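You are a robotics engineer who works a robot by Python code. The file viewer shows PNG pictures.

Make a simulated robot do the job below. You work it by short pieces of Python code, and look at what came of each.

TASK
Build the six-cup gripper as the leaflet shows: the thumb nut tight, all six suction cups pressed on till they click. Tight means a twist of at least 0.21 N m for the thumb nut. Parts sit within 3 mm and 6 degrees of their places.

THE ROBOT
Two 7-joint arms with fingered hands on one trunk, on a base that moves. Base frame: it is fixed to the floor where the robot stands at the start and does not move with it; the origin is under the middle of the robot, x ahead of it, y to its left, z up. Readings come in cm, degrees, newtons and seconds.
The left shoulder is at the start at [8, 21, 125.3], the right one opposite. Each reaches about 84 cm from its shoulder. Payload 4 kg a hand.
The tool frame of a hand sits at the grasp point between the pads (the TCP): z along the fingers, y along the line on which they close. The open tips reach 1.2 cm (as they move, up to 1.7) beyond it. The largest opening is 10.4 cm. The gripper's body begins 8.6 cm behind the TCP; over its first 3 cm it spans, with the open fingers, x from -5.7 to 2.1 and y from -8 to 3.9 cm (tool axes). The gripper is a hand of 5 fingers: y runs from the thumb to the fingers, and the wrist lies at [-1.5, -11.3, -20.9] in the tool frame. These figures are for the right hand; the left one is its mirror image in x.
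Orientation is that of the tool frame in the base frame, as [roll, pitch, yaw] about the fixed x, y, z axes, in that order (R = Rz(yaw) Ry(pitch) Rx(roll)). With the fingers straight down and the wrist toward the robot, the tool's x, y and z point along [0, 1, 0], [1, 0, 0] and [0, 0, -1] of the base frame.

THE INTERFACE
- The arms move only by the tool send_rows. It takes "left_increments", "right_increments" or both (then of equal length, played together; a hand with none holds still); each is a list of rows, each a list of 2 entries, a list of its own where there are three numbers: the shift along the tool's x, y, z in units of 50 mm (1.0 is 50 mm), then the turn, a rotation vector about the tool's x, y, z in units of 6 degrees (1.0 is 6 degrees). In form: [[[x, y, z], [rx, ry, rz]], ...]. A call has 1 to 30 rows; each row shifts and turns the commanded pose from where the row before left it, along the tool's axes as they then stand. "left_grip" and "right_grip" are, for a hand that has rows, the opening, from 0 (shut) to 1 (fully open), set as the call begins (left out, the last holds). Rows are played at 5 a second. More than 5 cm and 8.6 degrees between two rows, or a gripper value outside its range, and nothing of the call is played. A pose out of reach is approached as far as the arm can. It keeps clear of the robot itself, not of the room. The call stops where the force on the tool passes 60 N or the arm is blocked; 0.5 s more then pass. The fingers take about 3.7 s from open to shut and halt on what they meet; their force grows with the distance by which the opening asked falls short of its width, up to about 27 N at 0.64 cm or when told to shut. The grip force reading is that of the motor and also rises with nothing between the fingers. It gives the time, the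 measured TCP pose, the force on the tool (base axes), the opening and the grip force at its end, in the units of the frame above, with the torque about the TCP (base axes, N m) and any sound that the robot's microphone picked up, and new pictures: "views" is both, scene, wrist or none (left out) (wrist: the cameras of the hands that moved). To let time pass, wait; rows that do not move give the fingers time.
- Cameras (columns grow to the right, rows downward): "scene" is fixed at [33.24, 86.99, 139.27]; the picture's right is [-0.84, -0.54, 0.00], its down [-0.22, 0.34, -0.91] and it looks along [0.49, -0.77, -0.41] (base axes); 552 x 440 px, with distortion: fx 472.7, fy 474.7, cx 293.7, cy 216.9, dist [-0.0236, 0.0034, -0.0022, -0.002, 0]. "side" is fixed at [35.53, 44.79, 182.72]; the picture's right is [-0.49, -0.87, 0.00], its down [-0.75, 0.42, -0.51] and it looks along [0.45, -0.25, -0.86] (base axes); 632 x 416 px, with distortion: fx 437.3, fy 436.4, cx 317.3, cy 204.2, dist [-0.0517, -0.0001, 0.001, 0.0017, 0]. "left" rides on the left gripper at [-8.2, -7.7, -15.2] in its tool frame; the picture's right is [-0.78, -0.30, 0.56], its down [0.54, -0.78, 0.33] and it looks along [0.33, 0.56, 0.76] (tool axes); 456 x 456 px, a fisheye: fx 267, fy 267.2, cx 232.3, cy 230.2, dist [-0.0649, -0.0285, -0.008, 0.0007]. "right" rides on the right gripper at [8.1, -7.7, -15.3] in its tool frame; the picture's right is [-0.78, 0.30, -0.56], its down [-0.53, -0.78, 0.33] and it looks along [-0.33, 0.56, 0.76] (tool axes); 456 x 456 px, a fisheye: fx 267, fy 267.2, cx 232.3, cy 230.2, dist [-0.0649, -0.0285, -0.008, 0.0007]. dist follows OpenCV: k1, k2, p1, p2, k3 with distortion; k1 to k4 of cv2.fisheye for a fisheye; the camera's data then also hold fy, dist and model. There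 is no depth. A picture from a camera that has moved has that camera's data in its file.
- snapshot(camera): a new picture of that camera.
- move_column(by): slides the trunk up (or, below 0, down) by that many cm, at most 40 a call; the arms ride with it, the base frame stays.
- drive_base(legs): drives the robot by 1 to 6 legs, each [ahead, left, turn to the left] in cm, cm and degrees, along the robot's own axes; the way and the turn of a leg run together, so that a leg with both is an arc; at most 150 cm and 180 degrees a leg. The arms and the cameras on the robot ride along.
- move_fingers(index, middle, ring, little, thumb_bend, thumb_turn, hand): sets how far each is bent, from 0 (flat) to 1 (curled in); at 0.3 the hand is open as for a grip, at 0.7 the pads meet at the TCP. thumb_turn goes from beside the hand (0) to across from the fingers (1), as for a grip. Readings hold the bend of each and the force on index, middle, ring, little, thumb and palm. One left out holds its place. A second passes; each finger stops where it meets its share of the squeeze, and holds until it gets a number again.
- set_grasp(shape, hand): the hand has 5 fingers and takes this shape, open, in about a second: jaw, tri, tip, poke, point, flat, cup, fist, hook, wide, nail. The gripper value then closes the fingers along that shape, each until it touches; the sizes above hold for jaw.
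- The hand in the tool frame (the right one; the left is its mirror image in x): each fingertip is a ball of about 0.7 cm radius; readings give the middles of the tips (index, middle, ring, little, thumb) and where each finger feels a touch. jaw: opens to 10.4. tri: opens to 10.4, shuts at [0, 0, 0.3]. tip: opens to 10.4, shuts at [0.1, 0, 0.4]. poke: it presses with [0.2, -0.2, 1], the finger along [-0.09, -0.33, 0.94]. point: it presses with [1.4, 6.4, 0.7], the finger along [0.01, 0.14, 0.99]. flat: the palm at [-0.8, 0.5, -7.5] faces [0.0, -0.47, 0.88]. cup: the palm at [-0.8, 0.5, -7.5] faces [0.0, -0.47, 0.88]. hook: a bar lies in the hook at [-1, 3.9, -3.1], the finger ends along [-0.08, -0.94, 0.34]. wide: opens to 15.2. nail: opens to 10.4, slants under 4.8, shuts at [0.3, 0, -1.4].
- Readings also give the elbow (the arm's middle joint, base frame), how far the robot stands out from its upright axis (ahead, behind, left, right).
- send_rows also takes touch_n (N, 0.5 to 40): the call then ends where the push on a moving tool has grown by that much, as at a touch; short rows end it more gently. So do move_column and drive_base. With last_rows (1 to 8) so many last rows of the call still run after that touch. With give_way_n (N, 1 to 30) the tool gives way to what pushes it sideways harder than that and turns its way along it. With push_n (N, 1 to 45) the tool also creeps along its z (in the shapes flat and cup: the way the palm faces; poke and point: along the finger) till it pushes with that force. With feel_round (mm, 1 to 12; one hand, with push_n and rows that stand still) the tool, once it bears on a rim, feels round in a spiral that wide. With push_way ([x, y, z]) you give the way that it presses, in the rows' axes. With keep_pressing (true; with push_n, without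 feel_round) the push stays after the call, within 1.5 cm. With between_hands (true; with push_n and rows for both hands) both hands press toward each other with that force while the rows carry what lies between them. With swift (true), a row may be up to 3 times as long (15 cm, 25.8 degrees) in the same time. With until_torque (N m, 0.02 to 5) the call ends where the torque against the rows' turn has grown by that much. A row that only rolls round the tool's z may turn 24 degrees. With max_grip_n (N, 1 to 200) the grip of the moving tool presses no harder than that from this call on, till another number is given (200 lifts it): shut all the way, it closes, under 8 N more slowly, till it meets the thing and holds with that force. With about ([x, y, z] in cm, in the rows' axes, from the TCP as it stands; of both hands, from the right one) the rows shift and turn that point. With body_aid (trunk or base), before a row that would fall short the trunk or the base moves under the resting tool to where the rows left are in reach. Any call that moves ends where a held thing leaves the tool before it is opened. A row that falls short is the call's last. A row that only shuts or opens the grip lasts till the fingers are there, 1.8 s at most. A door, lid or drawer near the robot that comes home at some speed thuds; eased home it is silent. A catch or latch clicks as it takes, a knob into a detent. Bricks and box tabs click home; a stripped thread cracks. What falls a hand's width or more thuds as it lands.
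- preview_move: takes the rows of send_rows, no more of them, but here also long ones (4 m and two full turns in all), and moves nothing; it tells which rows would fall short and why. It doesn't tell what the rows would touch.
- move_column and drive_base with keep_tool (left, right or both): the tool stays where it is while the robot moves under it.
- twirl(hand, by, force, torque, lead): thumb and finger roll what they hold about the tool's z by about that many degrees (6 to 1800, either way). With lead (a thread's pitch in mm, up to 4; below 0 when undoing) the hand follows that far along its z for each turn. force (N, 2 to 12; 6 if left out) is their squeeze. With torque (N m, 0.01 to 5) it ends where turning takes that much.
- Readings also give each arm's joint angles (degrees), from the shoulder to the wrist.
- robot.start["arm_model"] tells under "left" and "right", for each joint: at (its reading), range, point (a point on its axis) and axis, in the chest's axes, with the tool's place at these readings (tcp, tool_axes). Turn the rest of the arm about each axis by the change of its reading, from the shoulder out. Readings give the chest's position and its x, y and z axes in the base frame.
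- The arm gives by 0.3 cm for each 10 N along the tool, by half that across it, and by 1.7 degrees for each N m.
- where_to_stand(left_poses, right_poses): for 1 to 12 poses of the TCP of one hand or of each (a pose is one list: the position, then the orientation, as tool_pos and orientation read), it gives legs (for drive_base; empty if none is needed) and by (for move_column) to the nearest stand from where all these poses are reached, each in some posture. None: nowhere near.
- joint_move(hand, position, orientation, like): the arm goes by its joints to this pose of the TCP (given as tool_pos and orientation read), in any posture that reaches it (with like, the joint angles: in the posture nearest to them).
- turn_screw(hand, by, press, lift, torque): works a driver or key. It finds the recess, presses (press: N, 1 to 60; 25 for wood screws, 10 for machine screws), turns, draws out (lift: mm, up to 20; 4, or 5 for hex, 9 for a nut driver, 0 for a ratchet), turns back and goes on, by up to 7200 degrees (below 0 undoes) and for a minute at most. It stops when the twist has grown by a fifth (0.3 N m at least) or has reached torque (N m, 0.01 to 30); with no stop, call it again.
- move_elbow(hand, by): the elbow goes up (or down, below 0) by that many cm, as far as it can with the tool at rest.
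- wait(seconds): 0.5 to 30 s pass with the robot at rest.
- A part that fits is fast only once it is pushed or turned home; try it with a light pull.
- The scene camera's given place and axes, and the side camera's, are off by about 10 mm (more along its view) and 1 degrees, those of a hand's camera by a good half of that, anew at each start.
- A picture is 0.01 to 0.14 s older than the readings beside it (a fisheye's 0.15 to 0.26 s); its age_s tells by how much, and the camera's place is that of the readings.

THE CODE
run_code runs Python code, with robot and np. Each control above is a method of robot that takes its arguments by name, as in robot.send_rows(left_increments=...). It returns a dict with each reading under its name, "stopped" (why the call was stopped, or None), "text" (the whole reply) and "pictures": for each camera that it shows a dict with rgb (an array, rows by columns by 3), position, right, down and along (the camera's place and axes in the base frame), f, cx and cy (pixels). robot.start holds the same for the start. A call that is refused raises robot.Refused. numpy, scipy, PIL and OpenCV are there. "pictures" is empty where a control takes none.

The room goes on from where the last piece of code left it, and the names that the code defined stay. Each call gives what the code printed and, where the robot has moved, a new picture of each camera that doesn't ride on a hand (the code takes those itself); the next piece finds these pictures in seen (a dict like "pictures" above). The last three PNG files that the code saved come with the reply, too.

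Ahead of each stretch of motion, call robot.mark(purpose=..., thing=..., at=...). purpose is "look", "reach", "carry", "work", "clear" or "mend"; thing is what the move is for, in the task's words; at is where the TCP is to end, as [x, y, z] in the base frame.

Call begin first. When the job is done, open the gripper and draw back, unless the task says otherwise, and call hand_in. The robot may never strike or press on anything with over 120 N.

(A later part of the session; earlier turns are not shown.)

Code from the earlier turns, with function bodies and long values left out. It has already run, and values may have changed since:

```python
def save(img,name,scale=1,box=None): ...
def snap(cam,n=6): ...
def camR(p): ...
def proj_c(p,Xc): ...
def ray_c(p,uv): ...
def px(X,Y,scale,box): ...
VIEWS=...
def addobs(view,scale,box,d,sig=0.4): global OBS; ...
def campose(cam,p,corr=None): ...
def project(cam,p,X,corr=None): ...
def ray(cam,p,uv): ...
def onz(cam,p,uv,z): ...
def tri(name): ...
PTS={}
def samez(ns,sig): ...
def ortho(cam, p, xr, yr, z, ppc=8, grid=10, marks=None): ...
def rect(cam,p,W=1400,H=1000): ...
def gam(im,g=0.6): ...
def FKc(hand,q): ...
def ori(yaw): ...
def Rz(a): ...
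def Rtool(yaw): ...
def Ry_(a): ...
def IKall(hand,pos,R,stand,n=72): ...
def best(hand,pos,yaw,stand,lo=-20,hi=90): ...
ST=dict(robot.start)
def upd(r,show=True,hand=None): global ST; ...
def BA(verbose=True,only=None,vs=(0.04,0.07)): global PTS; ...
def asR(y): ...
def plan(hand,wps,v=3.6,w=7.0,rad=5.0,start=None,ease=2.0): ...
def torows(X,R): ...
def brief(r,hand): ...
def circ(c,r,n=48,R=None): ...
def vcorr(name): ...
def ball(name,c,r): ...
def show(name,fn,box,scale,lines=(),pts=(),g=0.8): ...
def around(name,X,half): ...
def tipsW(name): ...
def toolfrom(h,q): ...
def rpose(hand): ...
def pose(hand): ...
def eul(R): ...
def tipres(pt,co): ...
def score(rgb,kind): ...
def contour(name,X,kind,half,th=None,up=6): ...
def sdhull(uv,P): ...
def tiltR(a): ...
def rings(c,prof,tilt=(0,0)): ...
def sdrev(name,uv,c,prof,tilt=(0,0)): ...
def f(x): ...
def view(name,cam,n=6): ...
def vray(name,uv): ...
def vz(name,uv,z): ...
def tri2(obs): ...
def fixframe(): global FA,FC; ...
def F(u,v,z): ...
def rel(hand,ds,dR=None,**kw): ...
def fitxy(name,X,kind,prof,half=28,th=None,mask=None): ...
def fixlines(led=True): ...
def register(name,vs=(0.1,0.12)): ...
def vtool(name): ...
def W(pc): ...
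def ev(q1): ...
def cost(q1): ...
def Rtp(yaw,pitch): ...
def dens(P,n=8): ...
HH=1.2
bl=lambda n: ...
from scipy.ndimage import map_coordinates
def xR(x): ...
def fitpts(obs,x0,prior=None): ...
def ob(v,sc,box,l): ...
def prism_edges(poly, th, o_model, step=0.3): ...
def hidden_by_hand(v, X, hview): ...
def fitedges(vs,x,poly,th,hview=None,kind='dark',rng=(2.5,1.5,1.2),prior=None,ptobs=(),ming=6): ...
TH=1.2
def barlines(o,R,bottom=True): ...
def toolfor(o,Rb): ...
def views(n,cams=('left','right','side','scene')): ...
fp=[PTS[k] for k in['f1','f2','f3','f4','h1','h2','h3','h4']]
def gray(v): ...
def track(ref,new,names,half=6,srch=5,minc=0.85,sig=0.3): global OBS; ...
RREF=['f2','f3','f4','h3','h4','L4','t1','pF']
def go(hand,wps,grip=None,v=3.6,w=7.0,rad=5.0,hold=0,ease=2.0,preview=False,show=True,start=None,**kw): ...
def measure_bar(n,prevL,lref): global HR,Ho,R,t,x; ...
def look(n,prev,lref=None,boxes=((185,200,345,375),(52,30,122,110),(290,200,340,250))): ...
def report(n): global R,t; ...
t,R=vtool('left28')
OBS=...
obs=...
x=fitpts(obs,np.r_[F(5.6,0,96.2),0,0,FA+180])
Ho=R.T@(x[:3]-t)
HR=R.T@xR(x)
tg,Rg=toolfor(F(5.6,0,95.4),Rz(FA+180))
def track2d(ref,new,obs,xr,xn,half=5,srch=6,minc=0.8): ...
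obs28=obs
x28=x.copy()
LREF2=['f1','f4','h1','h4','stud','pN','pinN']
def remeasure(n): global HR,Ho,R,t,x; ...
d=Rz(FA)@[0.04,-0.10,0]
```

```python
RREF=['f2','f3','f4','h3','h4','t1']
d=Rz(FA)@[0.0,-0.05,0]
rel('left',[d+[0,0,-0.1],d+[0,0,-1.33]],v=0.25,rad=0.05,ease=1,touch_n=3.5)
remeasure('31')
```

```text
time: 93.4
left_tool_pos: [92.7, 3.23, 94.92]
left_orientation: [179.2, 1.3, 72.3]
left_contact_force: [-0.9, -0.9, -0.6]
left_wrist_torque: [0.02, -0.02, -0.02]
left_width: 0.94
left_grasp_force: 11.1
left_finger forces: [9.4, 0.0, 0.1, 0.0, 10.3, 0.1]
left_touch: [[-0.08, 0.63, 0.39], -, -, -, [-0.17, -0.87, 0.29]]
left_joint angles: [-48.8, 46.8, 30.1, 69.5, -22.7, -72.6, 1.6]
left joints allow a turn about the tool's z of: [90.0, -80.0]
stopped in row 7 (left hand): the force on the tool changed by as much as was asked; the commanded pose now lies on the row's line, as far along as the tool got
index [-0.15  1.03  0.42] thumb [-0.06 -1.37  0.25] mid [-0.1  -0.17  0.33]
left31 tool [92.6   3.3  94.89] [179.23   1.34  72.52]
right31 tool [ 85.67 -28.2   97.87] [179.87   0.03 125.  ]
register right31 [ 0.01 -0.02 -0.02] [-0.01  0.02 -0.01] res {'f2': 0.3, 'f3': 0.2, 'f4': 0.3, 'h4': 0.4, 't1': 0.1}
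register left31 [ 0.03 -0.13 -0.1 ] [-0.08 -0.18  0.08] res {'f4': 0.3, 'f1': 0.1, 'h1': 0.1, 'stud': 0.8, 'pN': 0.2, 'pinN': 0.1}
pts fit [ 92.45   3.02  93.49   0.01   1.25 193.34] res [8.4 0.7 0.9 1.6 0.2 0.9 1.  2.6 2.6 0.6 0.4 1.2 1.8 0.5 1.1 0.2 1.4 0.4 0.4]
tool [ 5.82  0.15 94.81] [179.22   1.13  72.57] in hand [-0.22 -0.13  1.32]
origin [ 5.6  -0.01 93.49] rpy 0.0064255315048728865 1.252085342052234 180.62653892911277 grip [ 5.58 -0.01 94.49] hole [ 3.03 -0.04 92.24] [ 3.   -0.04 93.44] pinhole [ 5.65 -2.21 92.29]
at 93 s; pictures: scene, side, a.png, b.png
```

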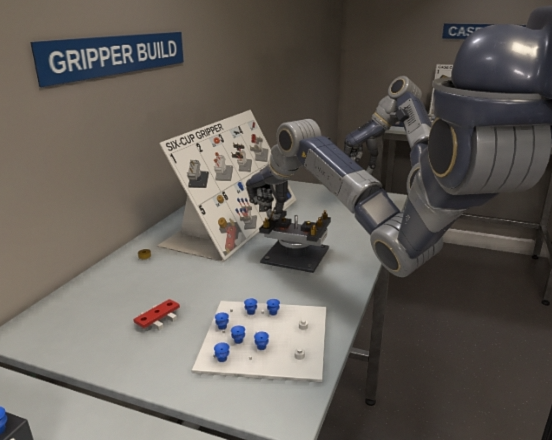

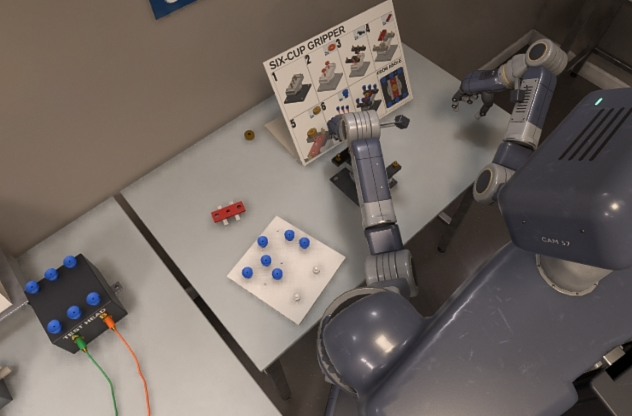

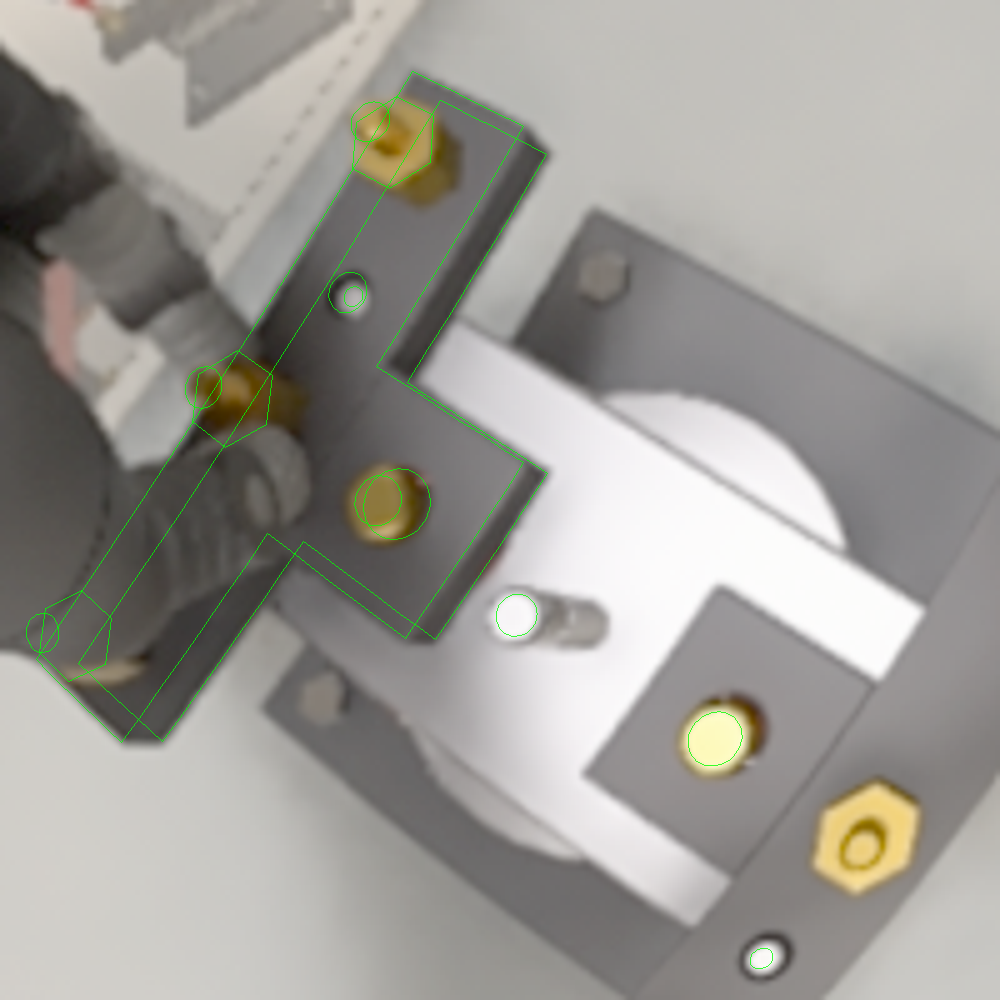

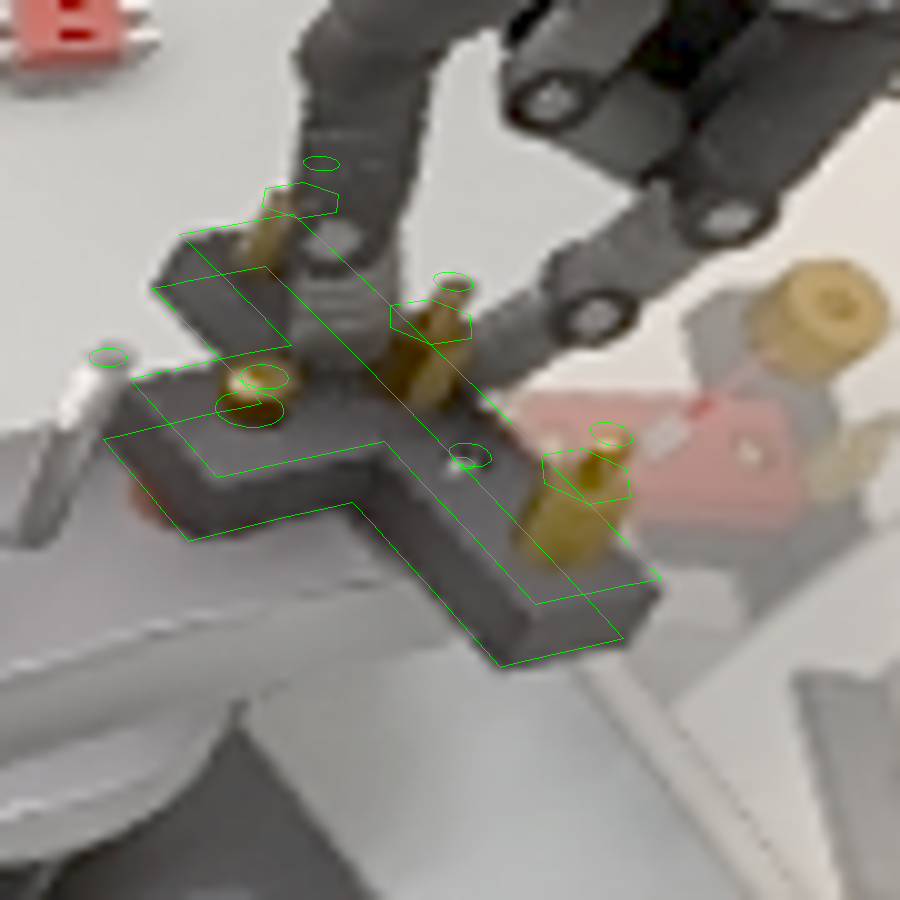

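```python
robot.mark(purpose='clear',thing='second black cup bar',at=[92.6,3.2,100])
go('left',[],grip=0.17,hold=1,show=False); print(ST['left_width'],ST['left_finger forces'])
t,R=pose('left'); oR=(PTS['r1']+PTS['r2']+PTS['r3'])/3; d=PTS['r3']-PTS['r1']; yR=np.degrees(np.arctan2(d[1],d[0])); print(oR,yR)
robot.mark(purpose='reach',thing='red bridge',at=[oR[0].round(1),oR[1].round(1),86.7])
wp=[(t*[1,1,0]+[0,0,101.5],R),(oR*[1,1,0]+[0,0,97],yR-90),(oR*[1,1,0]+[0,0,89.3],yR-90)]
go('left',wp,rad=4,grip=0.45,ease=3)
views('32'); track('right13','right32',RREF); register('right32')
BRG=np.array([[-4.2,-1.5],[4.2,-1.5],[4.2,1.5],[-4.2,1.5],[-4.2,-1.5]]); BT=0.6
def brglines(o,R):
    L=[dens(np.c_[BRG,np.zeros(5)]),dens(np.c_[BRG,-BT*np.ones(5)]),circ([3,0,0],.55),circ([-3,0,0],.55),circ([0,0,0],.45)]
    return [np.array(o)+l@R.T for l in L]
seatF=barlines(F(5.6,0,93.35),Rz(FA+180)); seatN=barlines(F(-5.6,0,93.35),Rz(FA))
show('left32','a.png',(160,190,340,370),6,brglines(oR,Rz(yR)),g=0.7)
show('right32','b.png',(42,28,182,118),8,seatN+seatF,g=0.6)
```

```text
1.82 [0.0, 0.1, 0.1, 0.0, 0.0, 0.0]
[95.12 37.52 86.61] 85.99595703022445
time: 98.1
left_tool_pos: [95.34, 37.35, 88.93]
left_orientation: [179.6, 0.2, 86.0]
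left_contact_force: [-0.7, -0.4, -1.0]
left_wrist_torque: [0.01, -0.02, -0.03]
left_width: 4.65
left_grasp_force: 0.2
left_finger forces: [0.0, 0.0, 0.1, 0.1, 0.1, 0.0]
left_joint angles: [-17.7, 36.7, 42.9, 77.9, -6.3, -72.4, -30.2]
left joints allow a turn about the tool's z of: [90.0, -130.0]
index [-0.02  3.02  0.37] thumb [-0.02 -3.11  0.28] mid [-0.02 -0.04  0.33]
left32 tool [95.19 37.37 88.98] [179.71   0.22  86.03]
right32 tool [ 85.67 -28.15  97.91] [179.88   0.07 124.99]
register right32 [ 0.01 -0.02 -0.02] [-0.    0.02 -0.02] res {'f2': 0.3, 'f3': 0.3, 'f4': 0.2, 'h4': 0.4, 't1': 0.1}
at 98 s; pictures: scene, side, a.png, b.png
```

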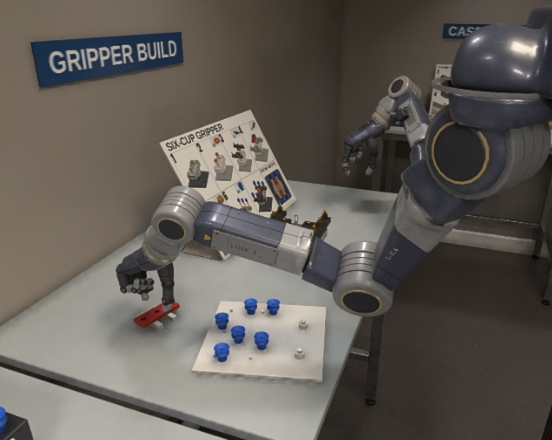

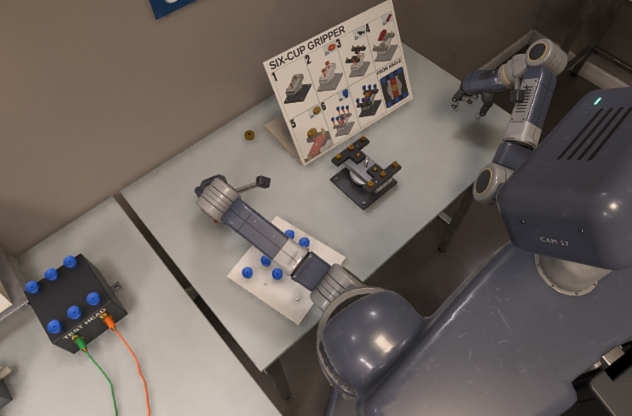

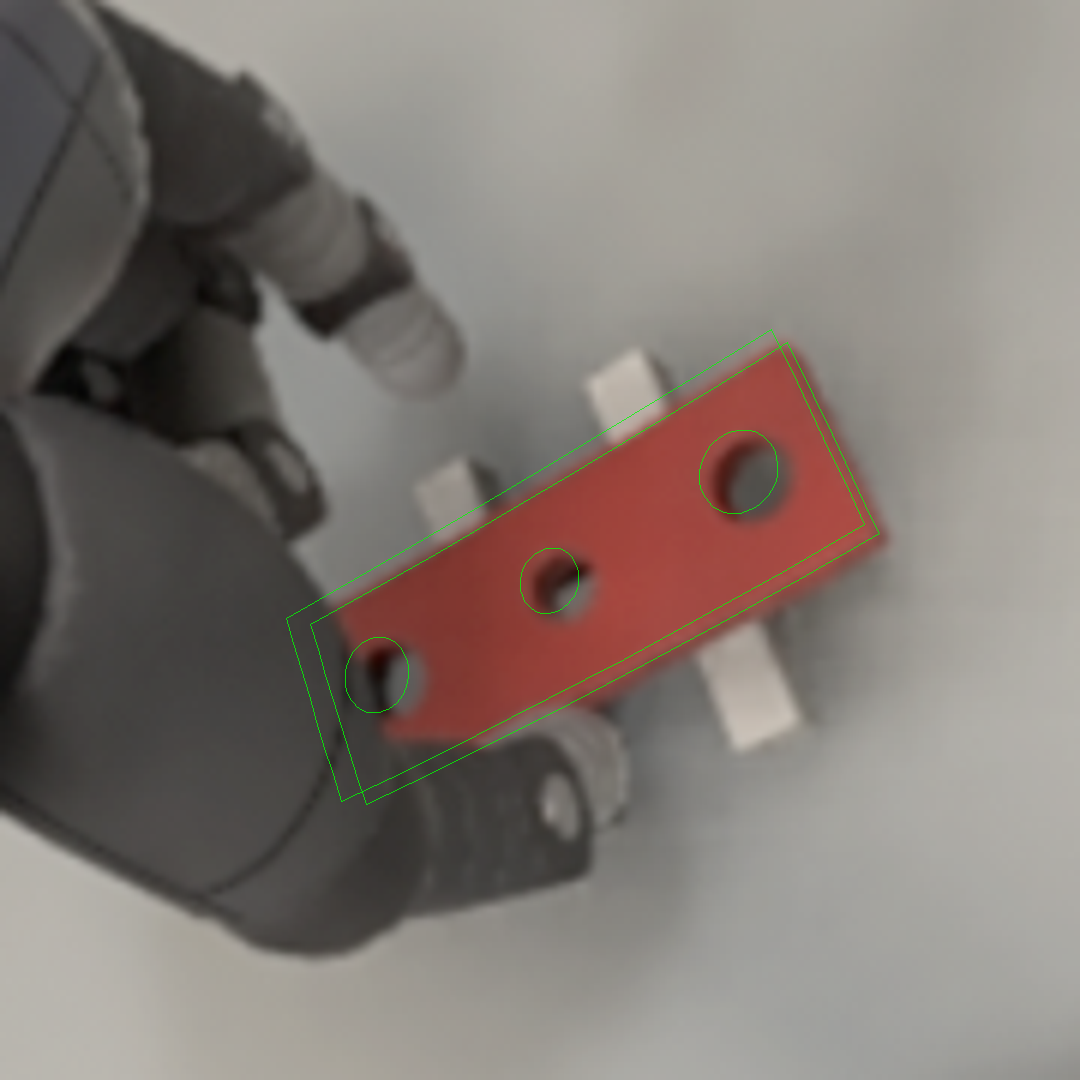

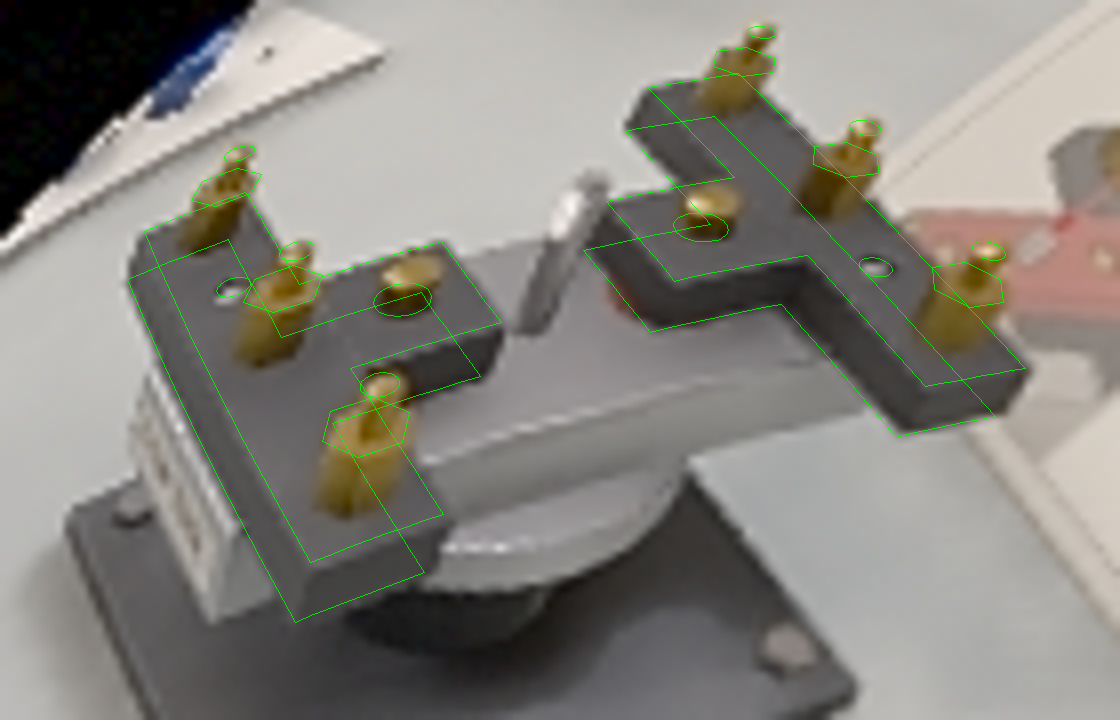

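```python
addobs('left32',6,(160,190),dict(r1=(752,481),r2=(564,587),r3=(393,682)),0.3); register('left32')
t,R=vtool('left32'); print(t); Rg=Rtool(yR-90); tg=oR-Rg@[-0.05,-0.07,0]
go('left',[(tg*[1,1,0]+[0,0,88.0],Rg),(tg*[1,1,0]+[0,0,86.66],Rg)],start=(t,R),v=0.6,rad=0.4,ease=1.5,touch_n=3)
go('left',[],grip=0,hold=3,max_grip_n=10)
views('33',('left','scene')); t,R=vtool('left33')
show('left33','a.png',(160,190,340,370),6,brglines(oR,Rz(yR)),g=0.7)
show('scene33','b.png',around('scene33',oR,35),12,brglines(oR,Rz(yR)),g=0.6)
```

```text
register left32 [0.11 0.06 0.16] [ 0.04 -0.08  0.02] res {'r1': 0.2, 'r2': 0.2, 'r3': 0.3}
[95.32 37.44 89.16]
time: 99.7
left_tool_pos: [95.07, 37.67, 86.7]
left_orientation: [180.0, -0.3, 85.9]
left_contact_force: [0.1, 1.0, 0.2]
left_wrist_torque: [0.03, 0.01, 0.01]
left_width: 4.65
left_grasp_force: 0.1
left_finger forces: [0.0, 0.0, 0.1, 0.0, 0.1, 0.0]
left_joint angles: [-18.5, 35.4, 44.7, 75.7, -6.2, -68.9, -31.2]
left joints allow a turn about the tool's z of: [90.0, -120.0]
index [-0.02  3.02  0.37] thumb [-0.02 -3.11  0.28] mid [-0.02 -0.04  0.33]
time: 102.4
left_tool_pos: [95.15, 37.47, 86.59]
left_orientation: [180.0, -0.3, 86.0]
left_contact_force: [0.6, -0.5, -0.3]
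left_mean force: [0.01, -0.09, -0.07]
left_wrist_torque: [0.01, 0.05, -0.02]
left_width: 2.47
left_grasp_force: 10.3
left_finger forces: [8.9, 0.0, 0.0, 0.1, 8.8, 0.0]
left_touch: [[-0.12, 1.35, 0.41], -, -, -, [0.04, -1.59, 0.29]]
left_joint angles: [-18.6, 35.4, 44.7, 75.7, -6.2, -68.8, -31.0]
left joints allow a turn about the tool's z of: [90.0, -120.0]
index [-0.02  1.85  0.33] thumb [-0.03 -2.16  0.39] mid [-0.03 -0.16  0.36]
left33 tool [95.24 37.44 86.61] [179.97  -0.29  86.05]
at 102 s; pictures: scene, side, a.png, b.png
```

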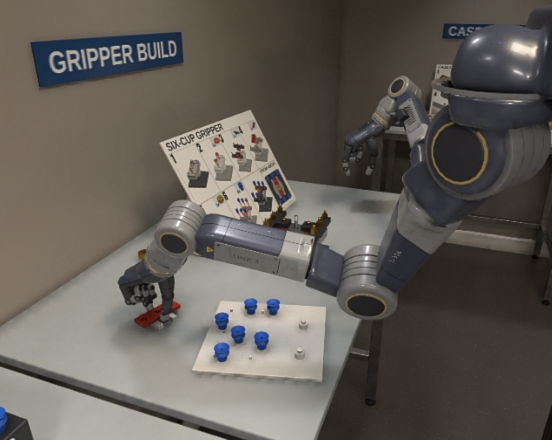

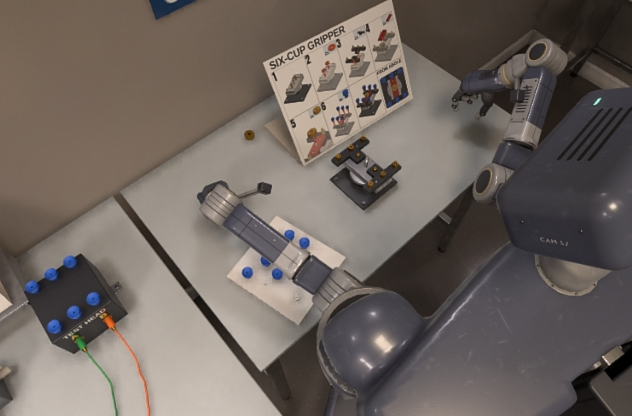

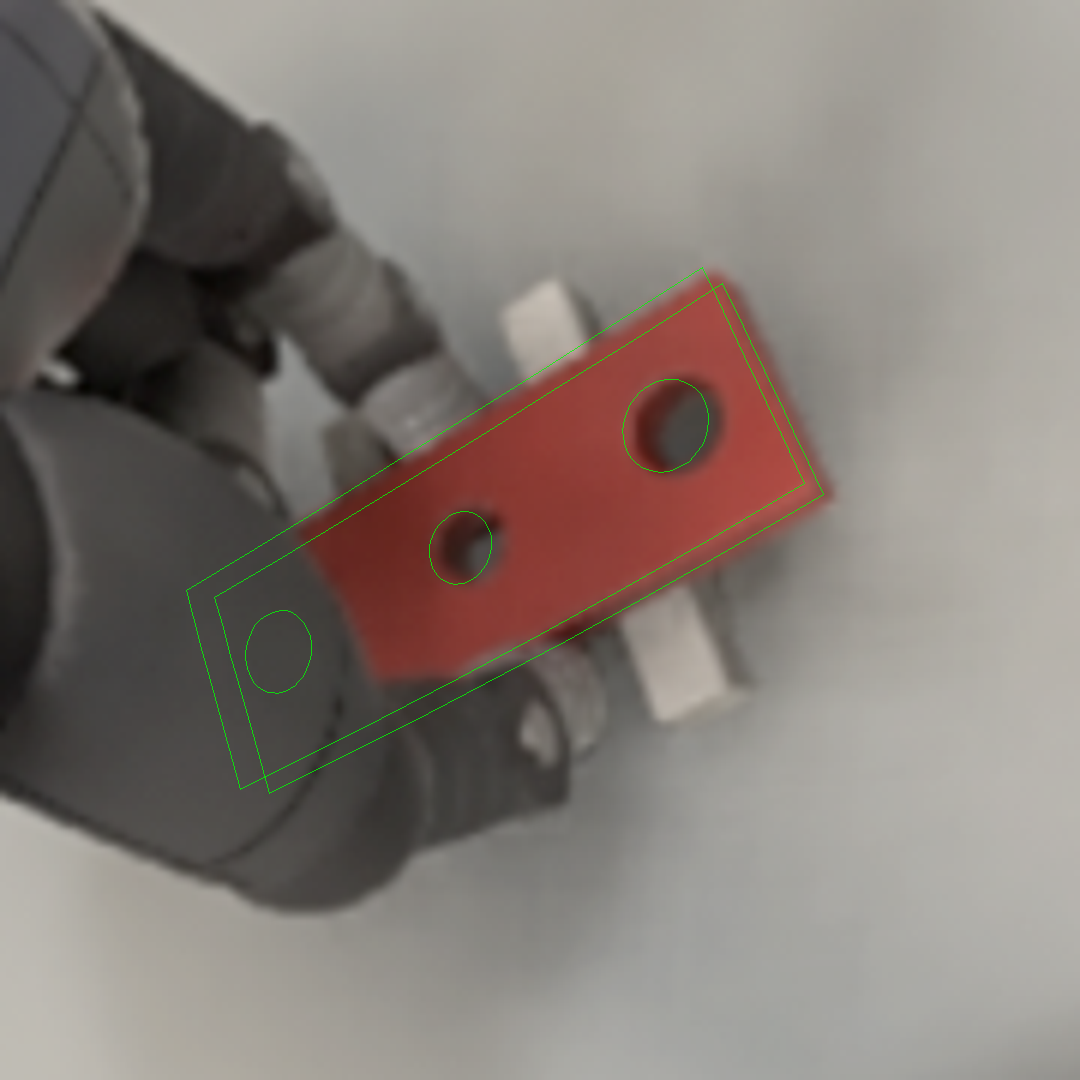

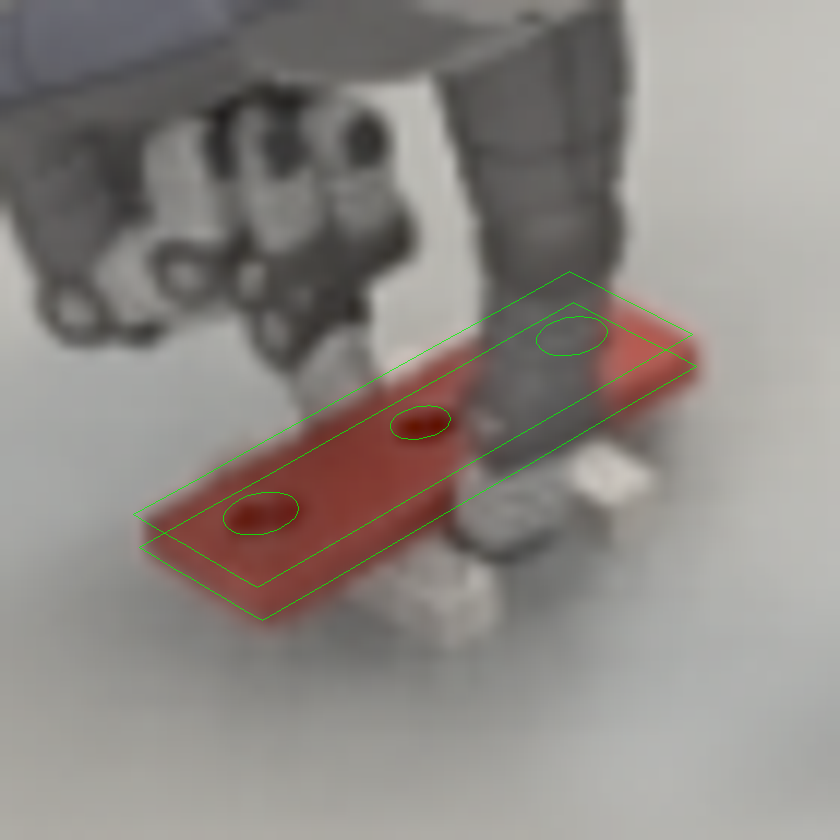

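```python
robot.mark(purpose='carry',thing='red bridge',at=F(0,0,94.0).round(1).tolist())
Ho=np.array([-0.05,-0.12,0.08]); HR=Rtool(yR-90).T@Rz(yR)
tg,Rg=toolfor(F(0,0,96.5),Rz(FA))
wp=[(t+[0,0,9],R),([90,20,100],Rtool(-42)),(tg*[1,1,0]+[0,0,100],Rg),(tg,Rg)]
go('left',wp,preview=True,v=3,w=7,rad=5,ease=3)
go('left',wp,v=3,w=7,rad=5,ease=3)
views('34'); track('right13','right34',RREF); register('right34')
show('left34','a.png',(195,200,395,400),5.5,fixlines(False),fp,g=0.6); show('right34','b.png',(65,15,165,95),11,g=0.6); show('scene34','c.png',(265,190,335,250),15,g=0.6)
```

```text
20 rows; every row is in reach
time: 107.4
left_tool_pos: [87.0, 1.88, 96.61]
left_orientation: [179.7, 0.3, 12.8]
left_contact_force: [-0.3, 0.0, -0.6]
left_wrist_torque: [0.04, -0.01, 0.01]
left_width: 2.56
left_grasp_force: 9.9
left_finger forces: [9.3, 0.1, 0.1, 0.0, 9.2, 0.0]
left_touch: [[-0.12, 1.43, 0.38], -, -, -, [0.01, -1.65, 0.32]]
left_joint angles: [-39.2, 49.8, 27.0, 67.5, 11.5, -93.7, -56.8]
left joints allow a turn about the tool's z of: [60.0, -160.0]
index [-0.02  1.85  0.33] thumb [-0.03 -2.16  0.39] mid [-0.03 -0.16  0.36]
left34 tool [87.06  1.98 96.58] [179.62   0.35  13.01]
right34 tool [ 85.67 -28.19  97.88] [179.87   0.05 124.99]
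register right34 [ 0.02 -0.03 -0.01] [-0.02  0.02 -0.01] res {'f2': 0.3, 'f3': 0.2, 'f4': 0.2, 'h4': 0.3, 't1': 0.1}
at 107 s; pictures: scene, side, a.png, b.png, c.png
```

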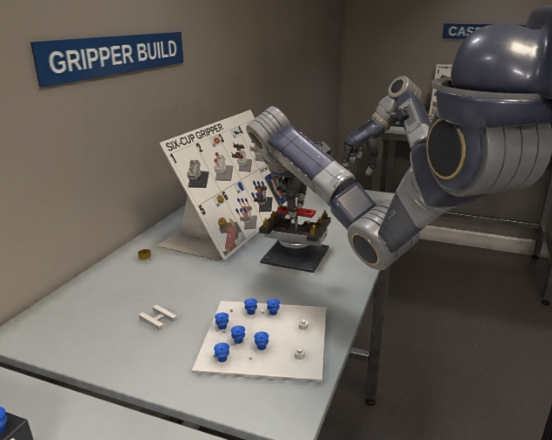

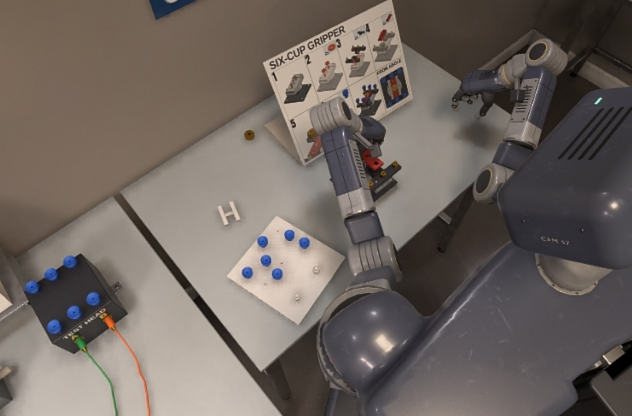

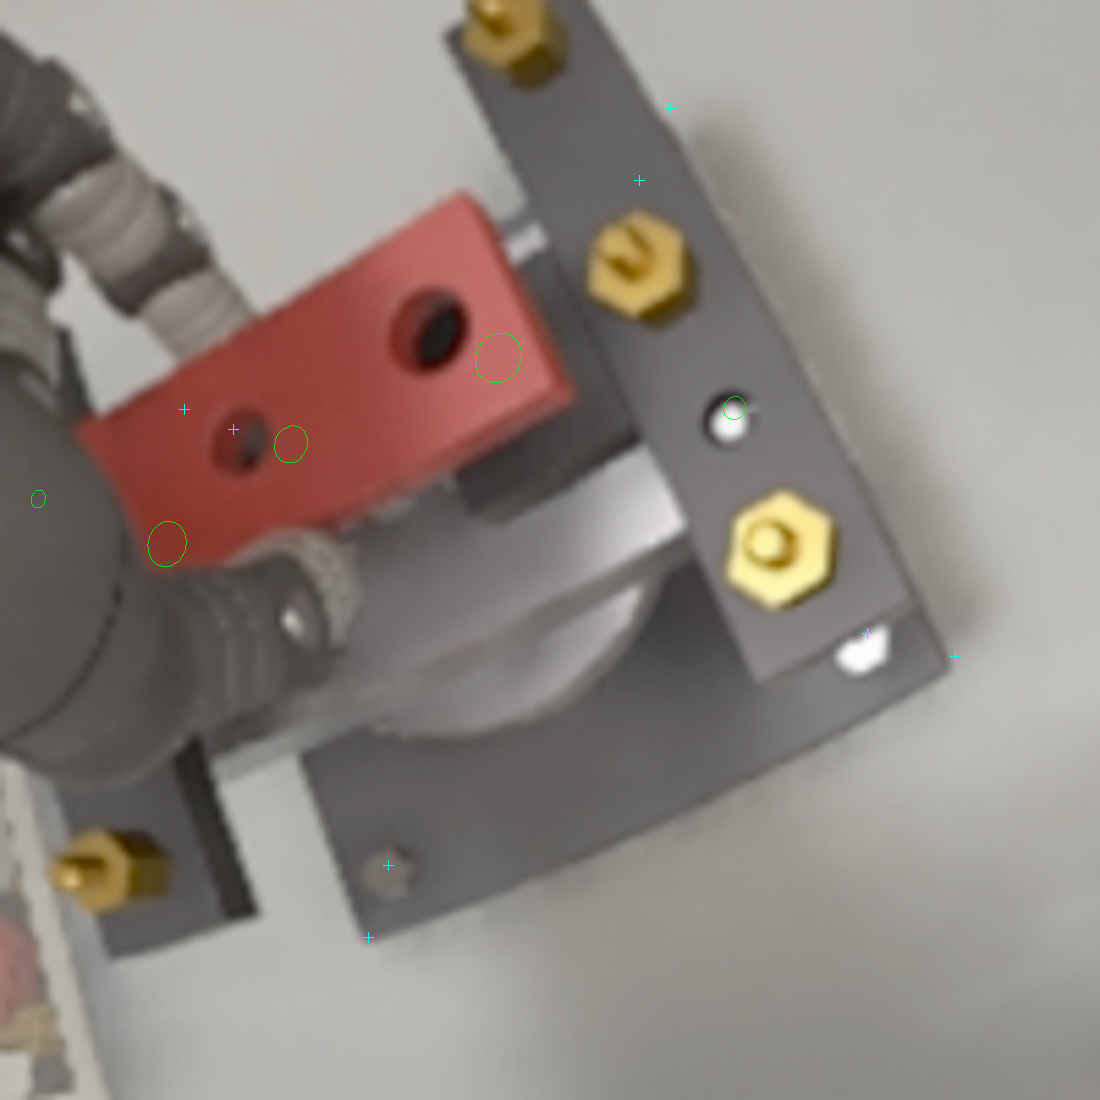

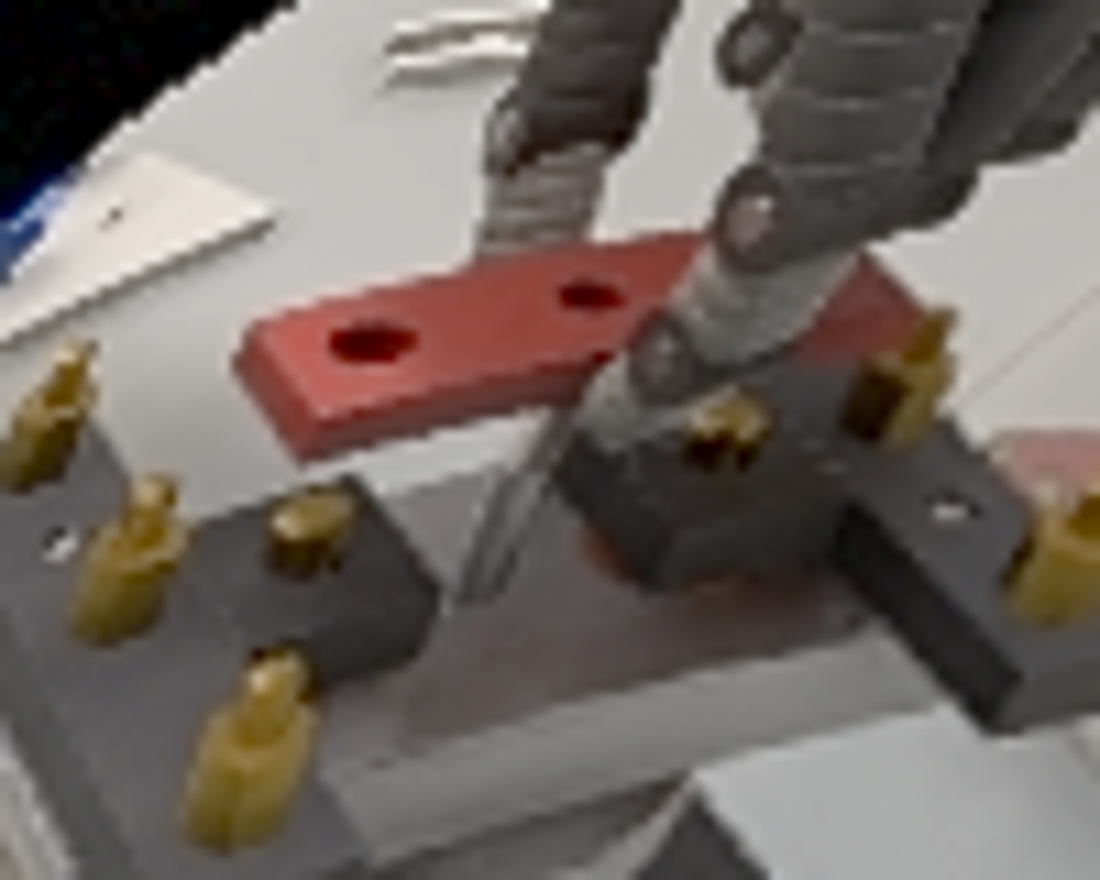

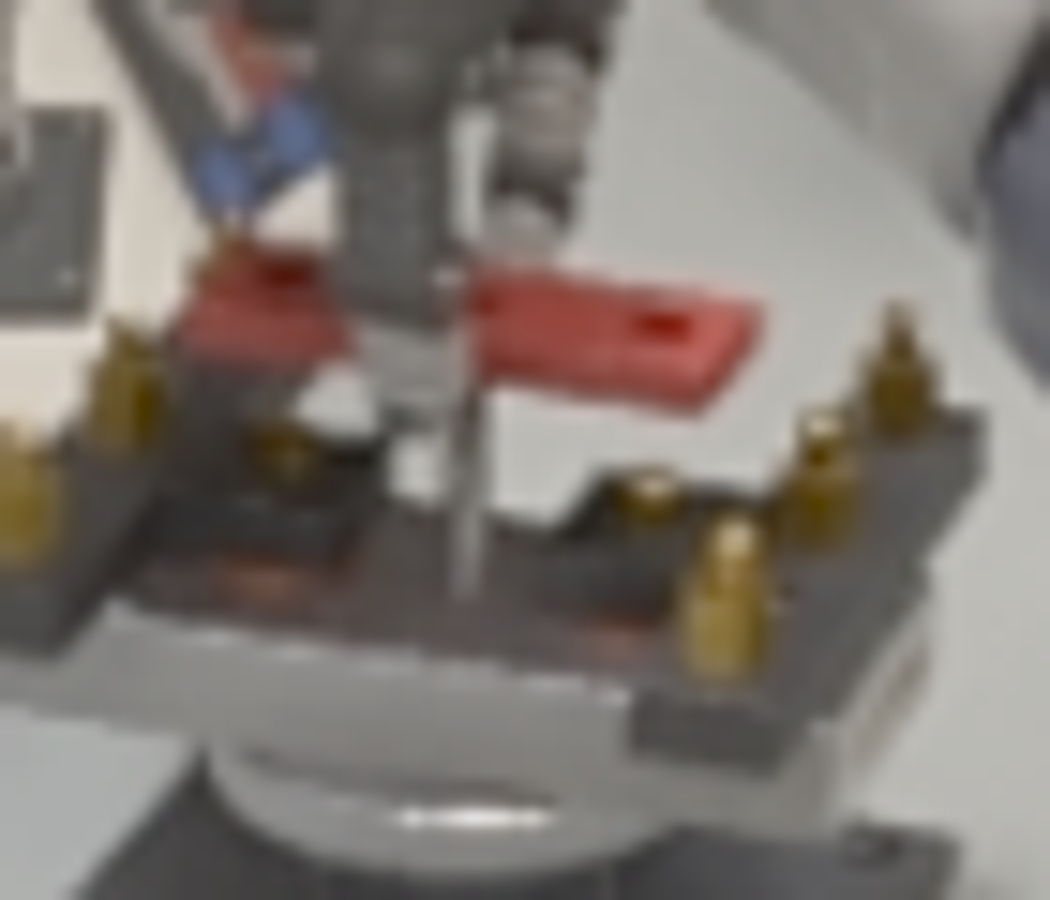

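```python
addobs('left34',5.5,(195,200),dict(pinN=(729,420),f2=(951,668),f1=(366,944),h1=(387,872),xNM=(638,265),xNL=(781,549),xFL=(100,872),tNL=(766,542)),0.3)
addobs('left28',5.5,(195,200),dict(xNM=(934,894),tNM=(926,905)),0.3)
PTS['xNM']=F(-5.6,0,94.55); PTS['xNM']=vz('left28',px(934,894,5.5,(195,200)),94.55); print(Rz(-FA)@(PTS['xNM']-FC))
register('left34',(0.1,0.2))
obs34=ob('left34',5.5,(195,200),[((-3,0,0),(430,331))]*2+[((0,0,0),(240,441))]*2+[((-4.2,-1.5,0),(464,187)),((-4.2,1.5,-BT),(578,398))])+\
 ob('right34',11,(65,15),[((-3,0,0),(372,342)),((0,0,0),(593,296)),((-4.2,-1.5,-BT),(300,464)),((-4.2,1.5,0),(252,322)),((-4.2,1.5,-BT),(230,364))])+ob('scene34',15,(265,190),[((-3,0,0),(663,322)),((3,0,0),(287,276))])
def rep2(n):
    global t,R,Ho,HR
    t,R=vtool('left'+n); f_=lambda m:Rz(-FA)@(x[:3]+xR(x)@np.array(m)-FC); Ho=R.T@(x[:3]-t); HR=R.T@xR(x)
    print('in hand',Ho,'rpy',x[3],x[4],x[5]-FA,'holes',f_([-3,0,-BT]),f_([0,0,-BT]),f_([3,0,-BT]))
x=fitpts(obs34,np.r_[F(0,0,96.5),0,0,FA]); rep2('34'); x34=x.copy()
```

```text
[-5.63 -0.11 94.55]
register left34 [-0.17 -0.14  0.17] [ 0.   -0.04  0.03] res {'pinN': 0.2, 'f2': 0.2, 'f1': 0.0, 'h1': 0.3, 'xNM': 0.6}
pts fit [86.85  1.88 96.62 -0.83 -0.05 12.36] res [0.1 0.1 0.1 0.1 0.2 0.9 0.2 0.  0.4 0.5 0.3 0.3 0.4]
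in hand [-0.05 -0.06  0.14] rpy -0.8309445696179338 -0.05457834617103951 -0.35594134637426045 holes [-3.12  0.12 96.02] [-0.12  0.1  96.02] [ 2.88  0.08 96.02]
at 107 s; pictures: none, as the robot has not moved
```

```python
tg,Rg=toolfor(F(0,0,95.8),Rz(FA))
go('left',[(tg,Rg)],start=(t,R),v=0.4,w=2,ease=1,touch_n=3)
for k in('xNL','xFL'): PTS[k]=vz('left34',[o[2] for o in OBS if o[0]=='left34' and o[1]==k][0],94.55); print(k,Rz(-FA)@(PTS[k]-FC))
LREF3=['pinN','f2','f1','h1','xNM','xNL','xFL']
def remeasure2(n):
    global x
    views(n,('left','right','scene')); track('right13','right'+n,RREF); register('right'+n); track('left34','left'+n,LREF3,half=9); register('left'+n,(0.1,0.2))
    t,R=vtool('left'+n); xn=np.r_[t+R@Ho,eul(R@HR)]
    o_=sum([track2d(c+'34',c+n,obs34,x34,xn,srch=8 if c=='left' else 3,half=8 if c=='left' else 4) for c in('left','right','scene')],[])
    x=fitpts(o_,xn); rep2(n)
    show('left'+n,'a.png',(195,200,395,400),5,brglines(x[:3],xR(x))+fixlines(False),g=0.6); show('right'+n,'b.png',(65,15,165,95),10,brglines(x[:3],xR(x))+fixlines(False),g=0.6)
remeasure2('35')
```

```text
time: 108.4
left_tool_pos: [87.13, 1.76, 95.92]
left_orientation: [-179.5, 0.0, 13.0]
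left_contact_force: [0.3, -0.4, 0.2]
left_wrist_torque: [0.02, 0.02, 0.02]
left_width: 2.56
left_grasp_force: 9.8
left_finger forces: [9.6, 0.0, 0.1, 0.1, 9.2, 0.0]
left_touch: [[-0.1, 1.4, 0.39], -, -, -, [-0.07, -1.62, 0.34]]
left_joint angles: [-39.2, 49.6, 26.5, 66.4, 10.9, -92.7, -56.8]
left joints allow a turn about the tool's z of: [60.0, -160.0]
index [-0.02  1.85  0.33] thumb [-0.03 -2.16  0.39] mid [-0.03 -0.16  0.36]
xNL [-5.65  4.38 94.55]
xFL [ 5.58  4.5  94.55]
left35 tool [87.13  1.9  95.98] [-179.63    0.14   13.02]
right35 tool [ 85.66 -28.19  97.9 ] [179.87   0.05 125.  ]
register right35 [ 0.03 -0.04 -0.02] [-0.02  0.03 -0.  ] res {'f2': 0.2, 'f3': 0.2, 'f4': 0.2, 'h4': 0.3, 't1': 0.1}
register left35 [-0.12  0.03  0.21] [ 0.07  0.04 -0.16] res {'pinN': 0.2, 'f2': 0.2, 'f1': 0.2, 'h1': 0.3, 'xNM': 0.7, 'xNL': 0.2, 'xFL': 0.2}
pts fit [86.92  1.94 96.04 -2.95  0.71 12.39] res [0.3 0.3 0.2 0.2 0.3 0.7 0.1 0.  0.4 0.3 0.2 0.2]
in hand [-0.06 -0.04  0.14] rpy -2.947714847520995 0.709705414886579 -0.3239583596279143 holes [-3.04  0.14 95.48] [-0.04  0.13 95.44] [ 2.96  0.11 95.4 ]
at 108 s; pictures: scene, side, a.png, b.png
```

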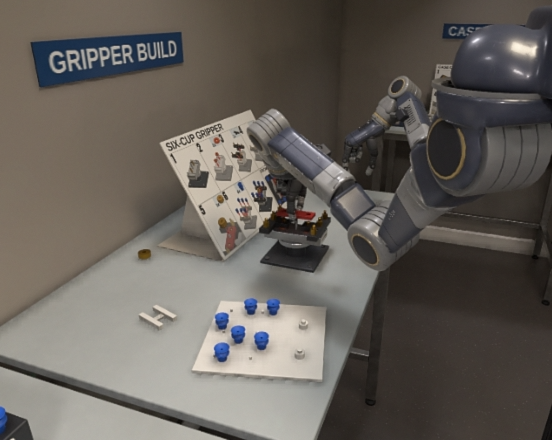

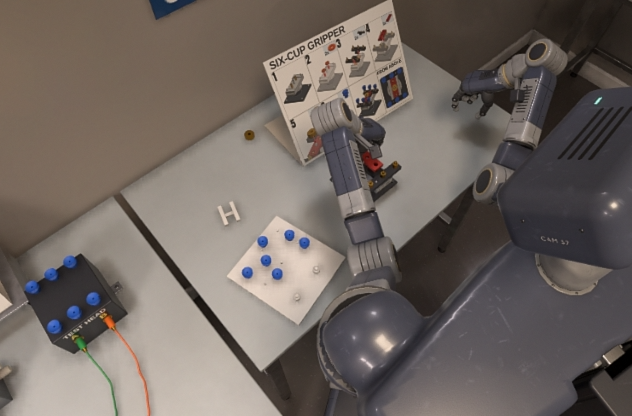

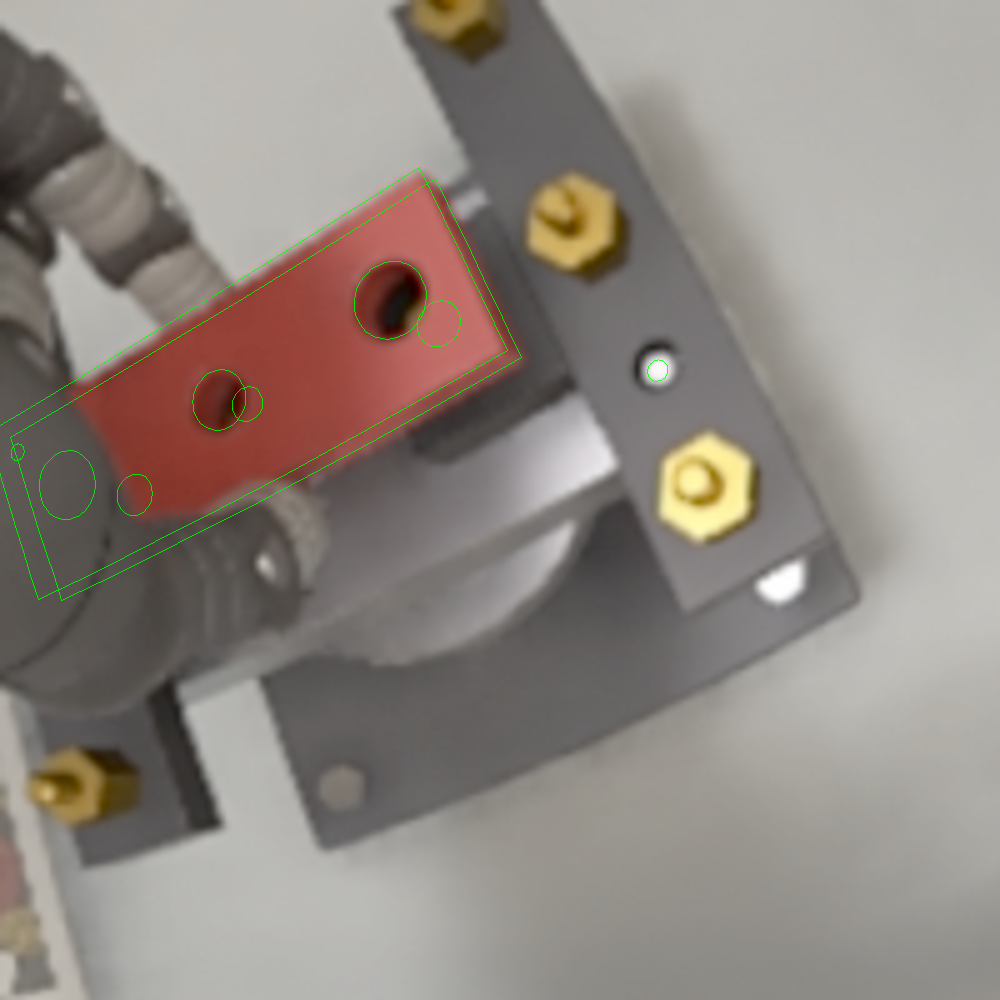

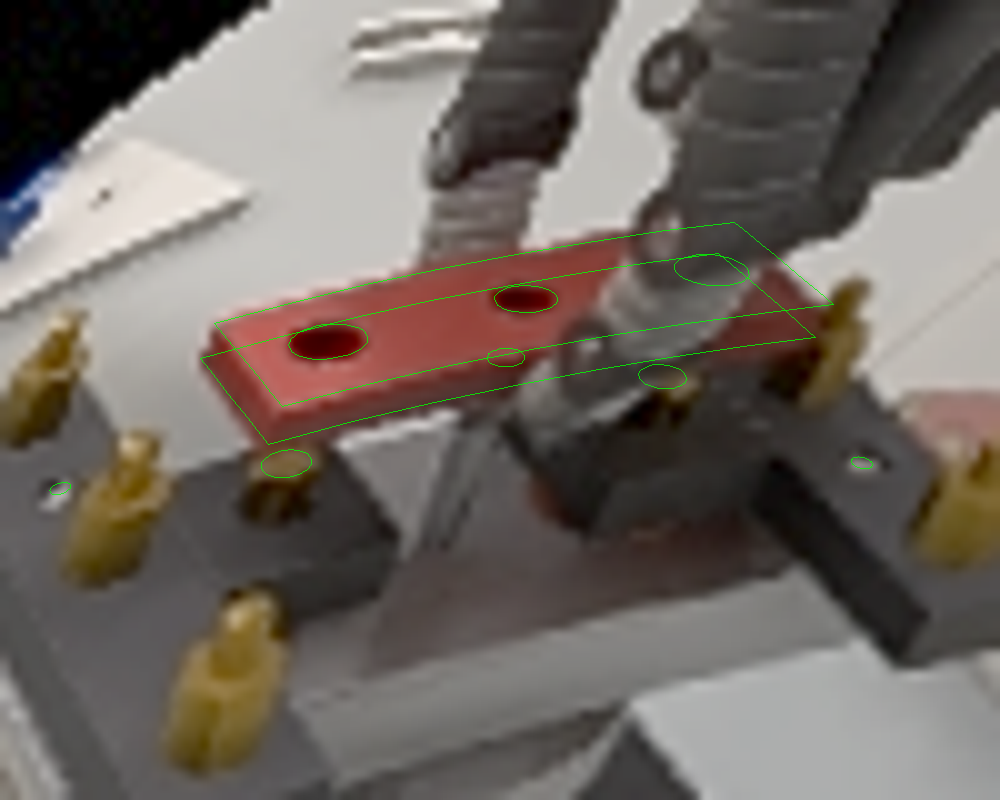

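```python
d=Rz(FA)@[0.03,-0.10,0]
rel('left',[d+[0,0,-0.12],d+[0,0,-2.2]],v=0.27,rad=0.05,ease=1,touch_n=3)
remeasure2('36')
```

```text
time: 111.0
left_tool_pos: [87.15, 1.76, 94.3]
left_orientation: [-179.6, 0.0, 13.0]
left_contact_force: [0.7, -1.6, 0.7]
left_wrist_torque: [-0.06, 0.01, 0.01]
left_width: 2.6
left_grasp_force: 10.3
left_finger forces: [10.6, 0.0, 0.0, 0.1, 8.8, 0.1]
left_touch: [[-0.06, 1.45, 0.41], -, -, -, [-0.04, -1.56, 0.2]]
left_joint angles: [-39.0, 48.0, 26.6, 65.3, 11.6, -90.3, -57.8]
left joints allow a turn about the tool's z of: [60.0, -150.0]
stopped in row 10 (left hand): the force on the tool changed by as much as was asked; the commanded pose now lies on the row's line, as far along as the tool got
index [-0.02  1.85  0.33] thumb [-0.09 -2.08  0.36] mid [-0.06 -0.11  0.34]
left36 tool [87.21  1.88 94.14] [-179.62    0.07   12.96]
right36 tool [ 85.67 -28.21  97.89] [179.86   0.05 124.99]
register right36 [ 0.03 -0.05 -0.03] [-0.03  0.03  0.01] res {'f2': 0.3, 'f3': 0.3, 'f4': 0.2, 'h4': 0.4, 't1': 0.1}
register left36 [-0.22 -0.07  0.12] [ 0.01 -0.    0.04] res {'pinN': 0.2, 'f2': 0.2, 'f1': 0.1, 'h1': 0.2, 'xNM': 0.5, 'xNL': 0.1}
pts fit [86.78  2.33 94.17 -4.11  2.04 21.76] res [0. 0.]
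in hand [-0.09 -0.55  0.1 ] rpy -4.105666187431768 2.0447207259517204 9.047670065089678 holes [-3.06  0.04 93.68] [-0.1   0.52 93.57] [ 2.86  0.99 93.47]
at 111 s; pictures: scene, side, a.png, b.png
```

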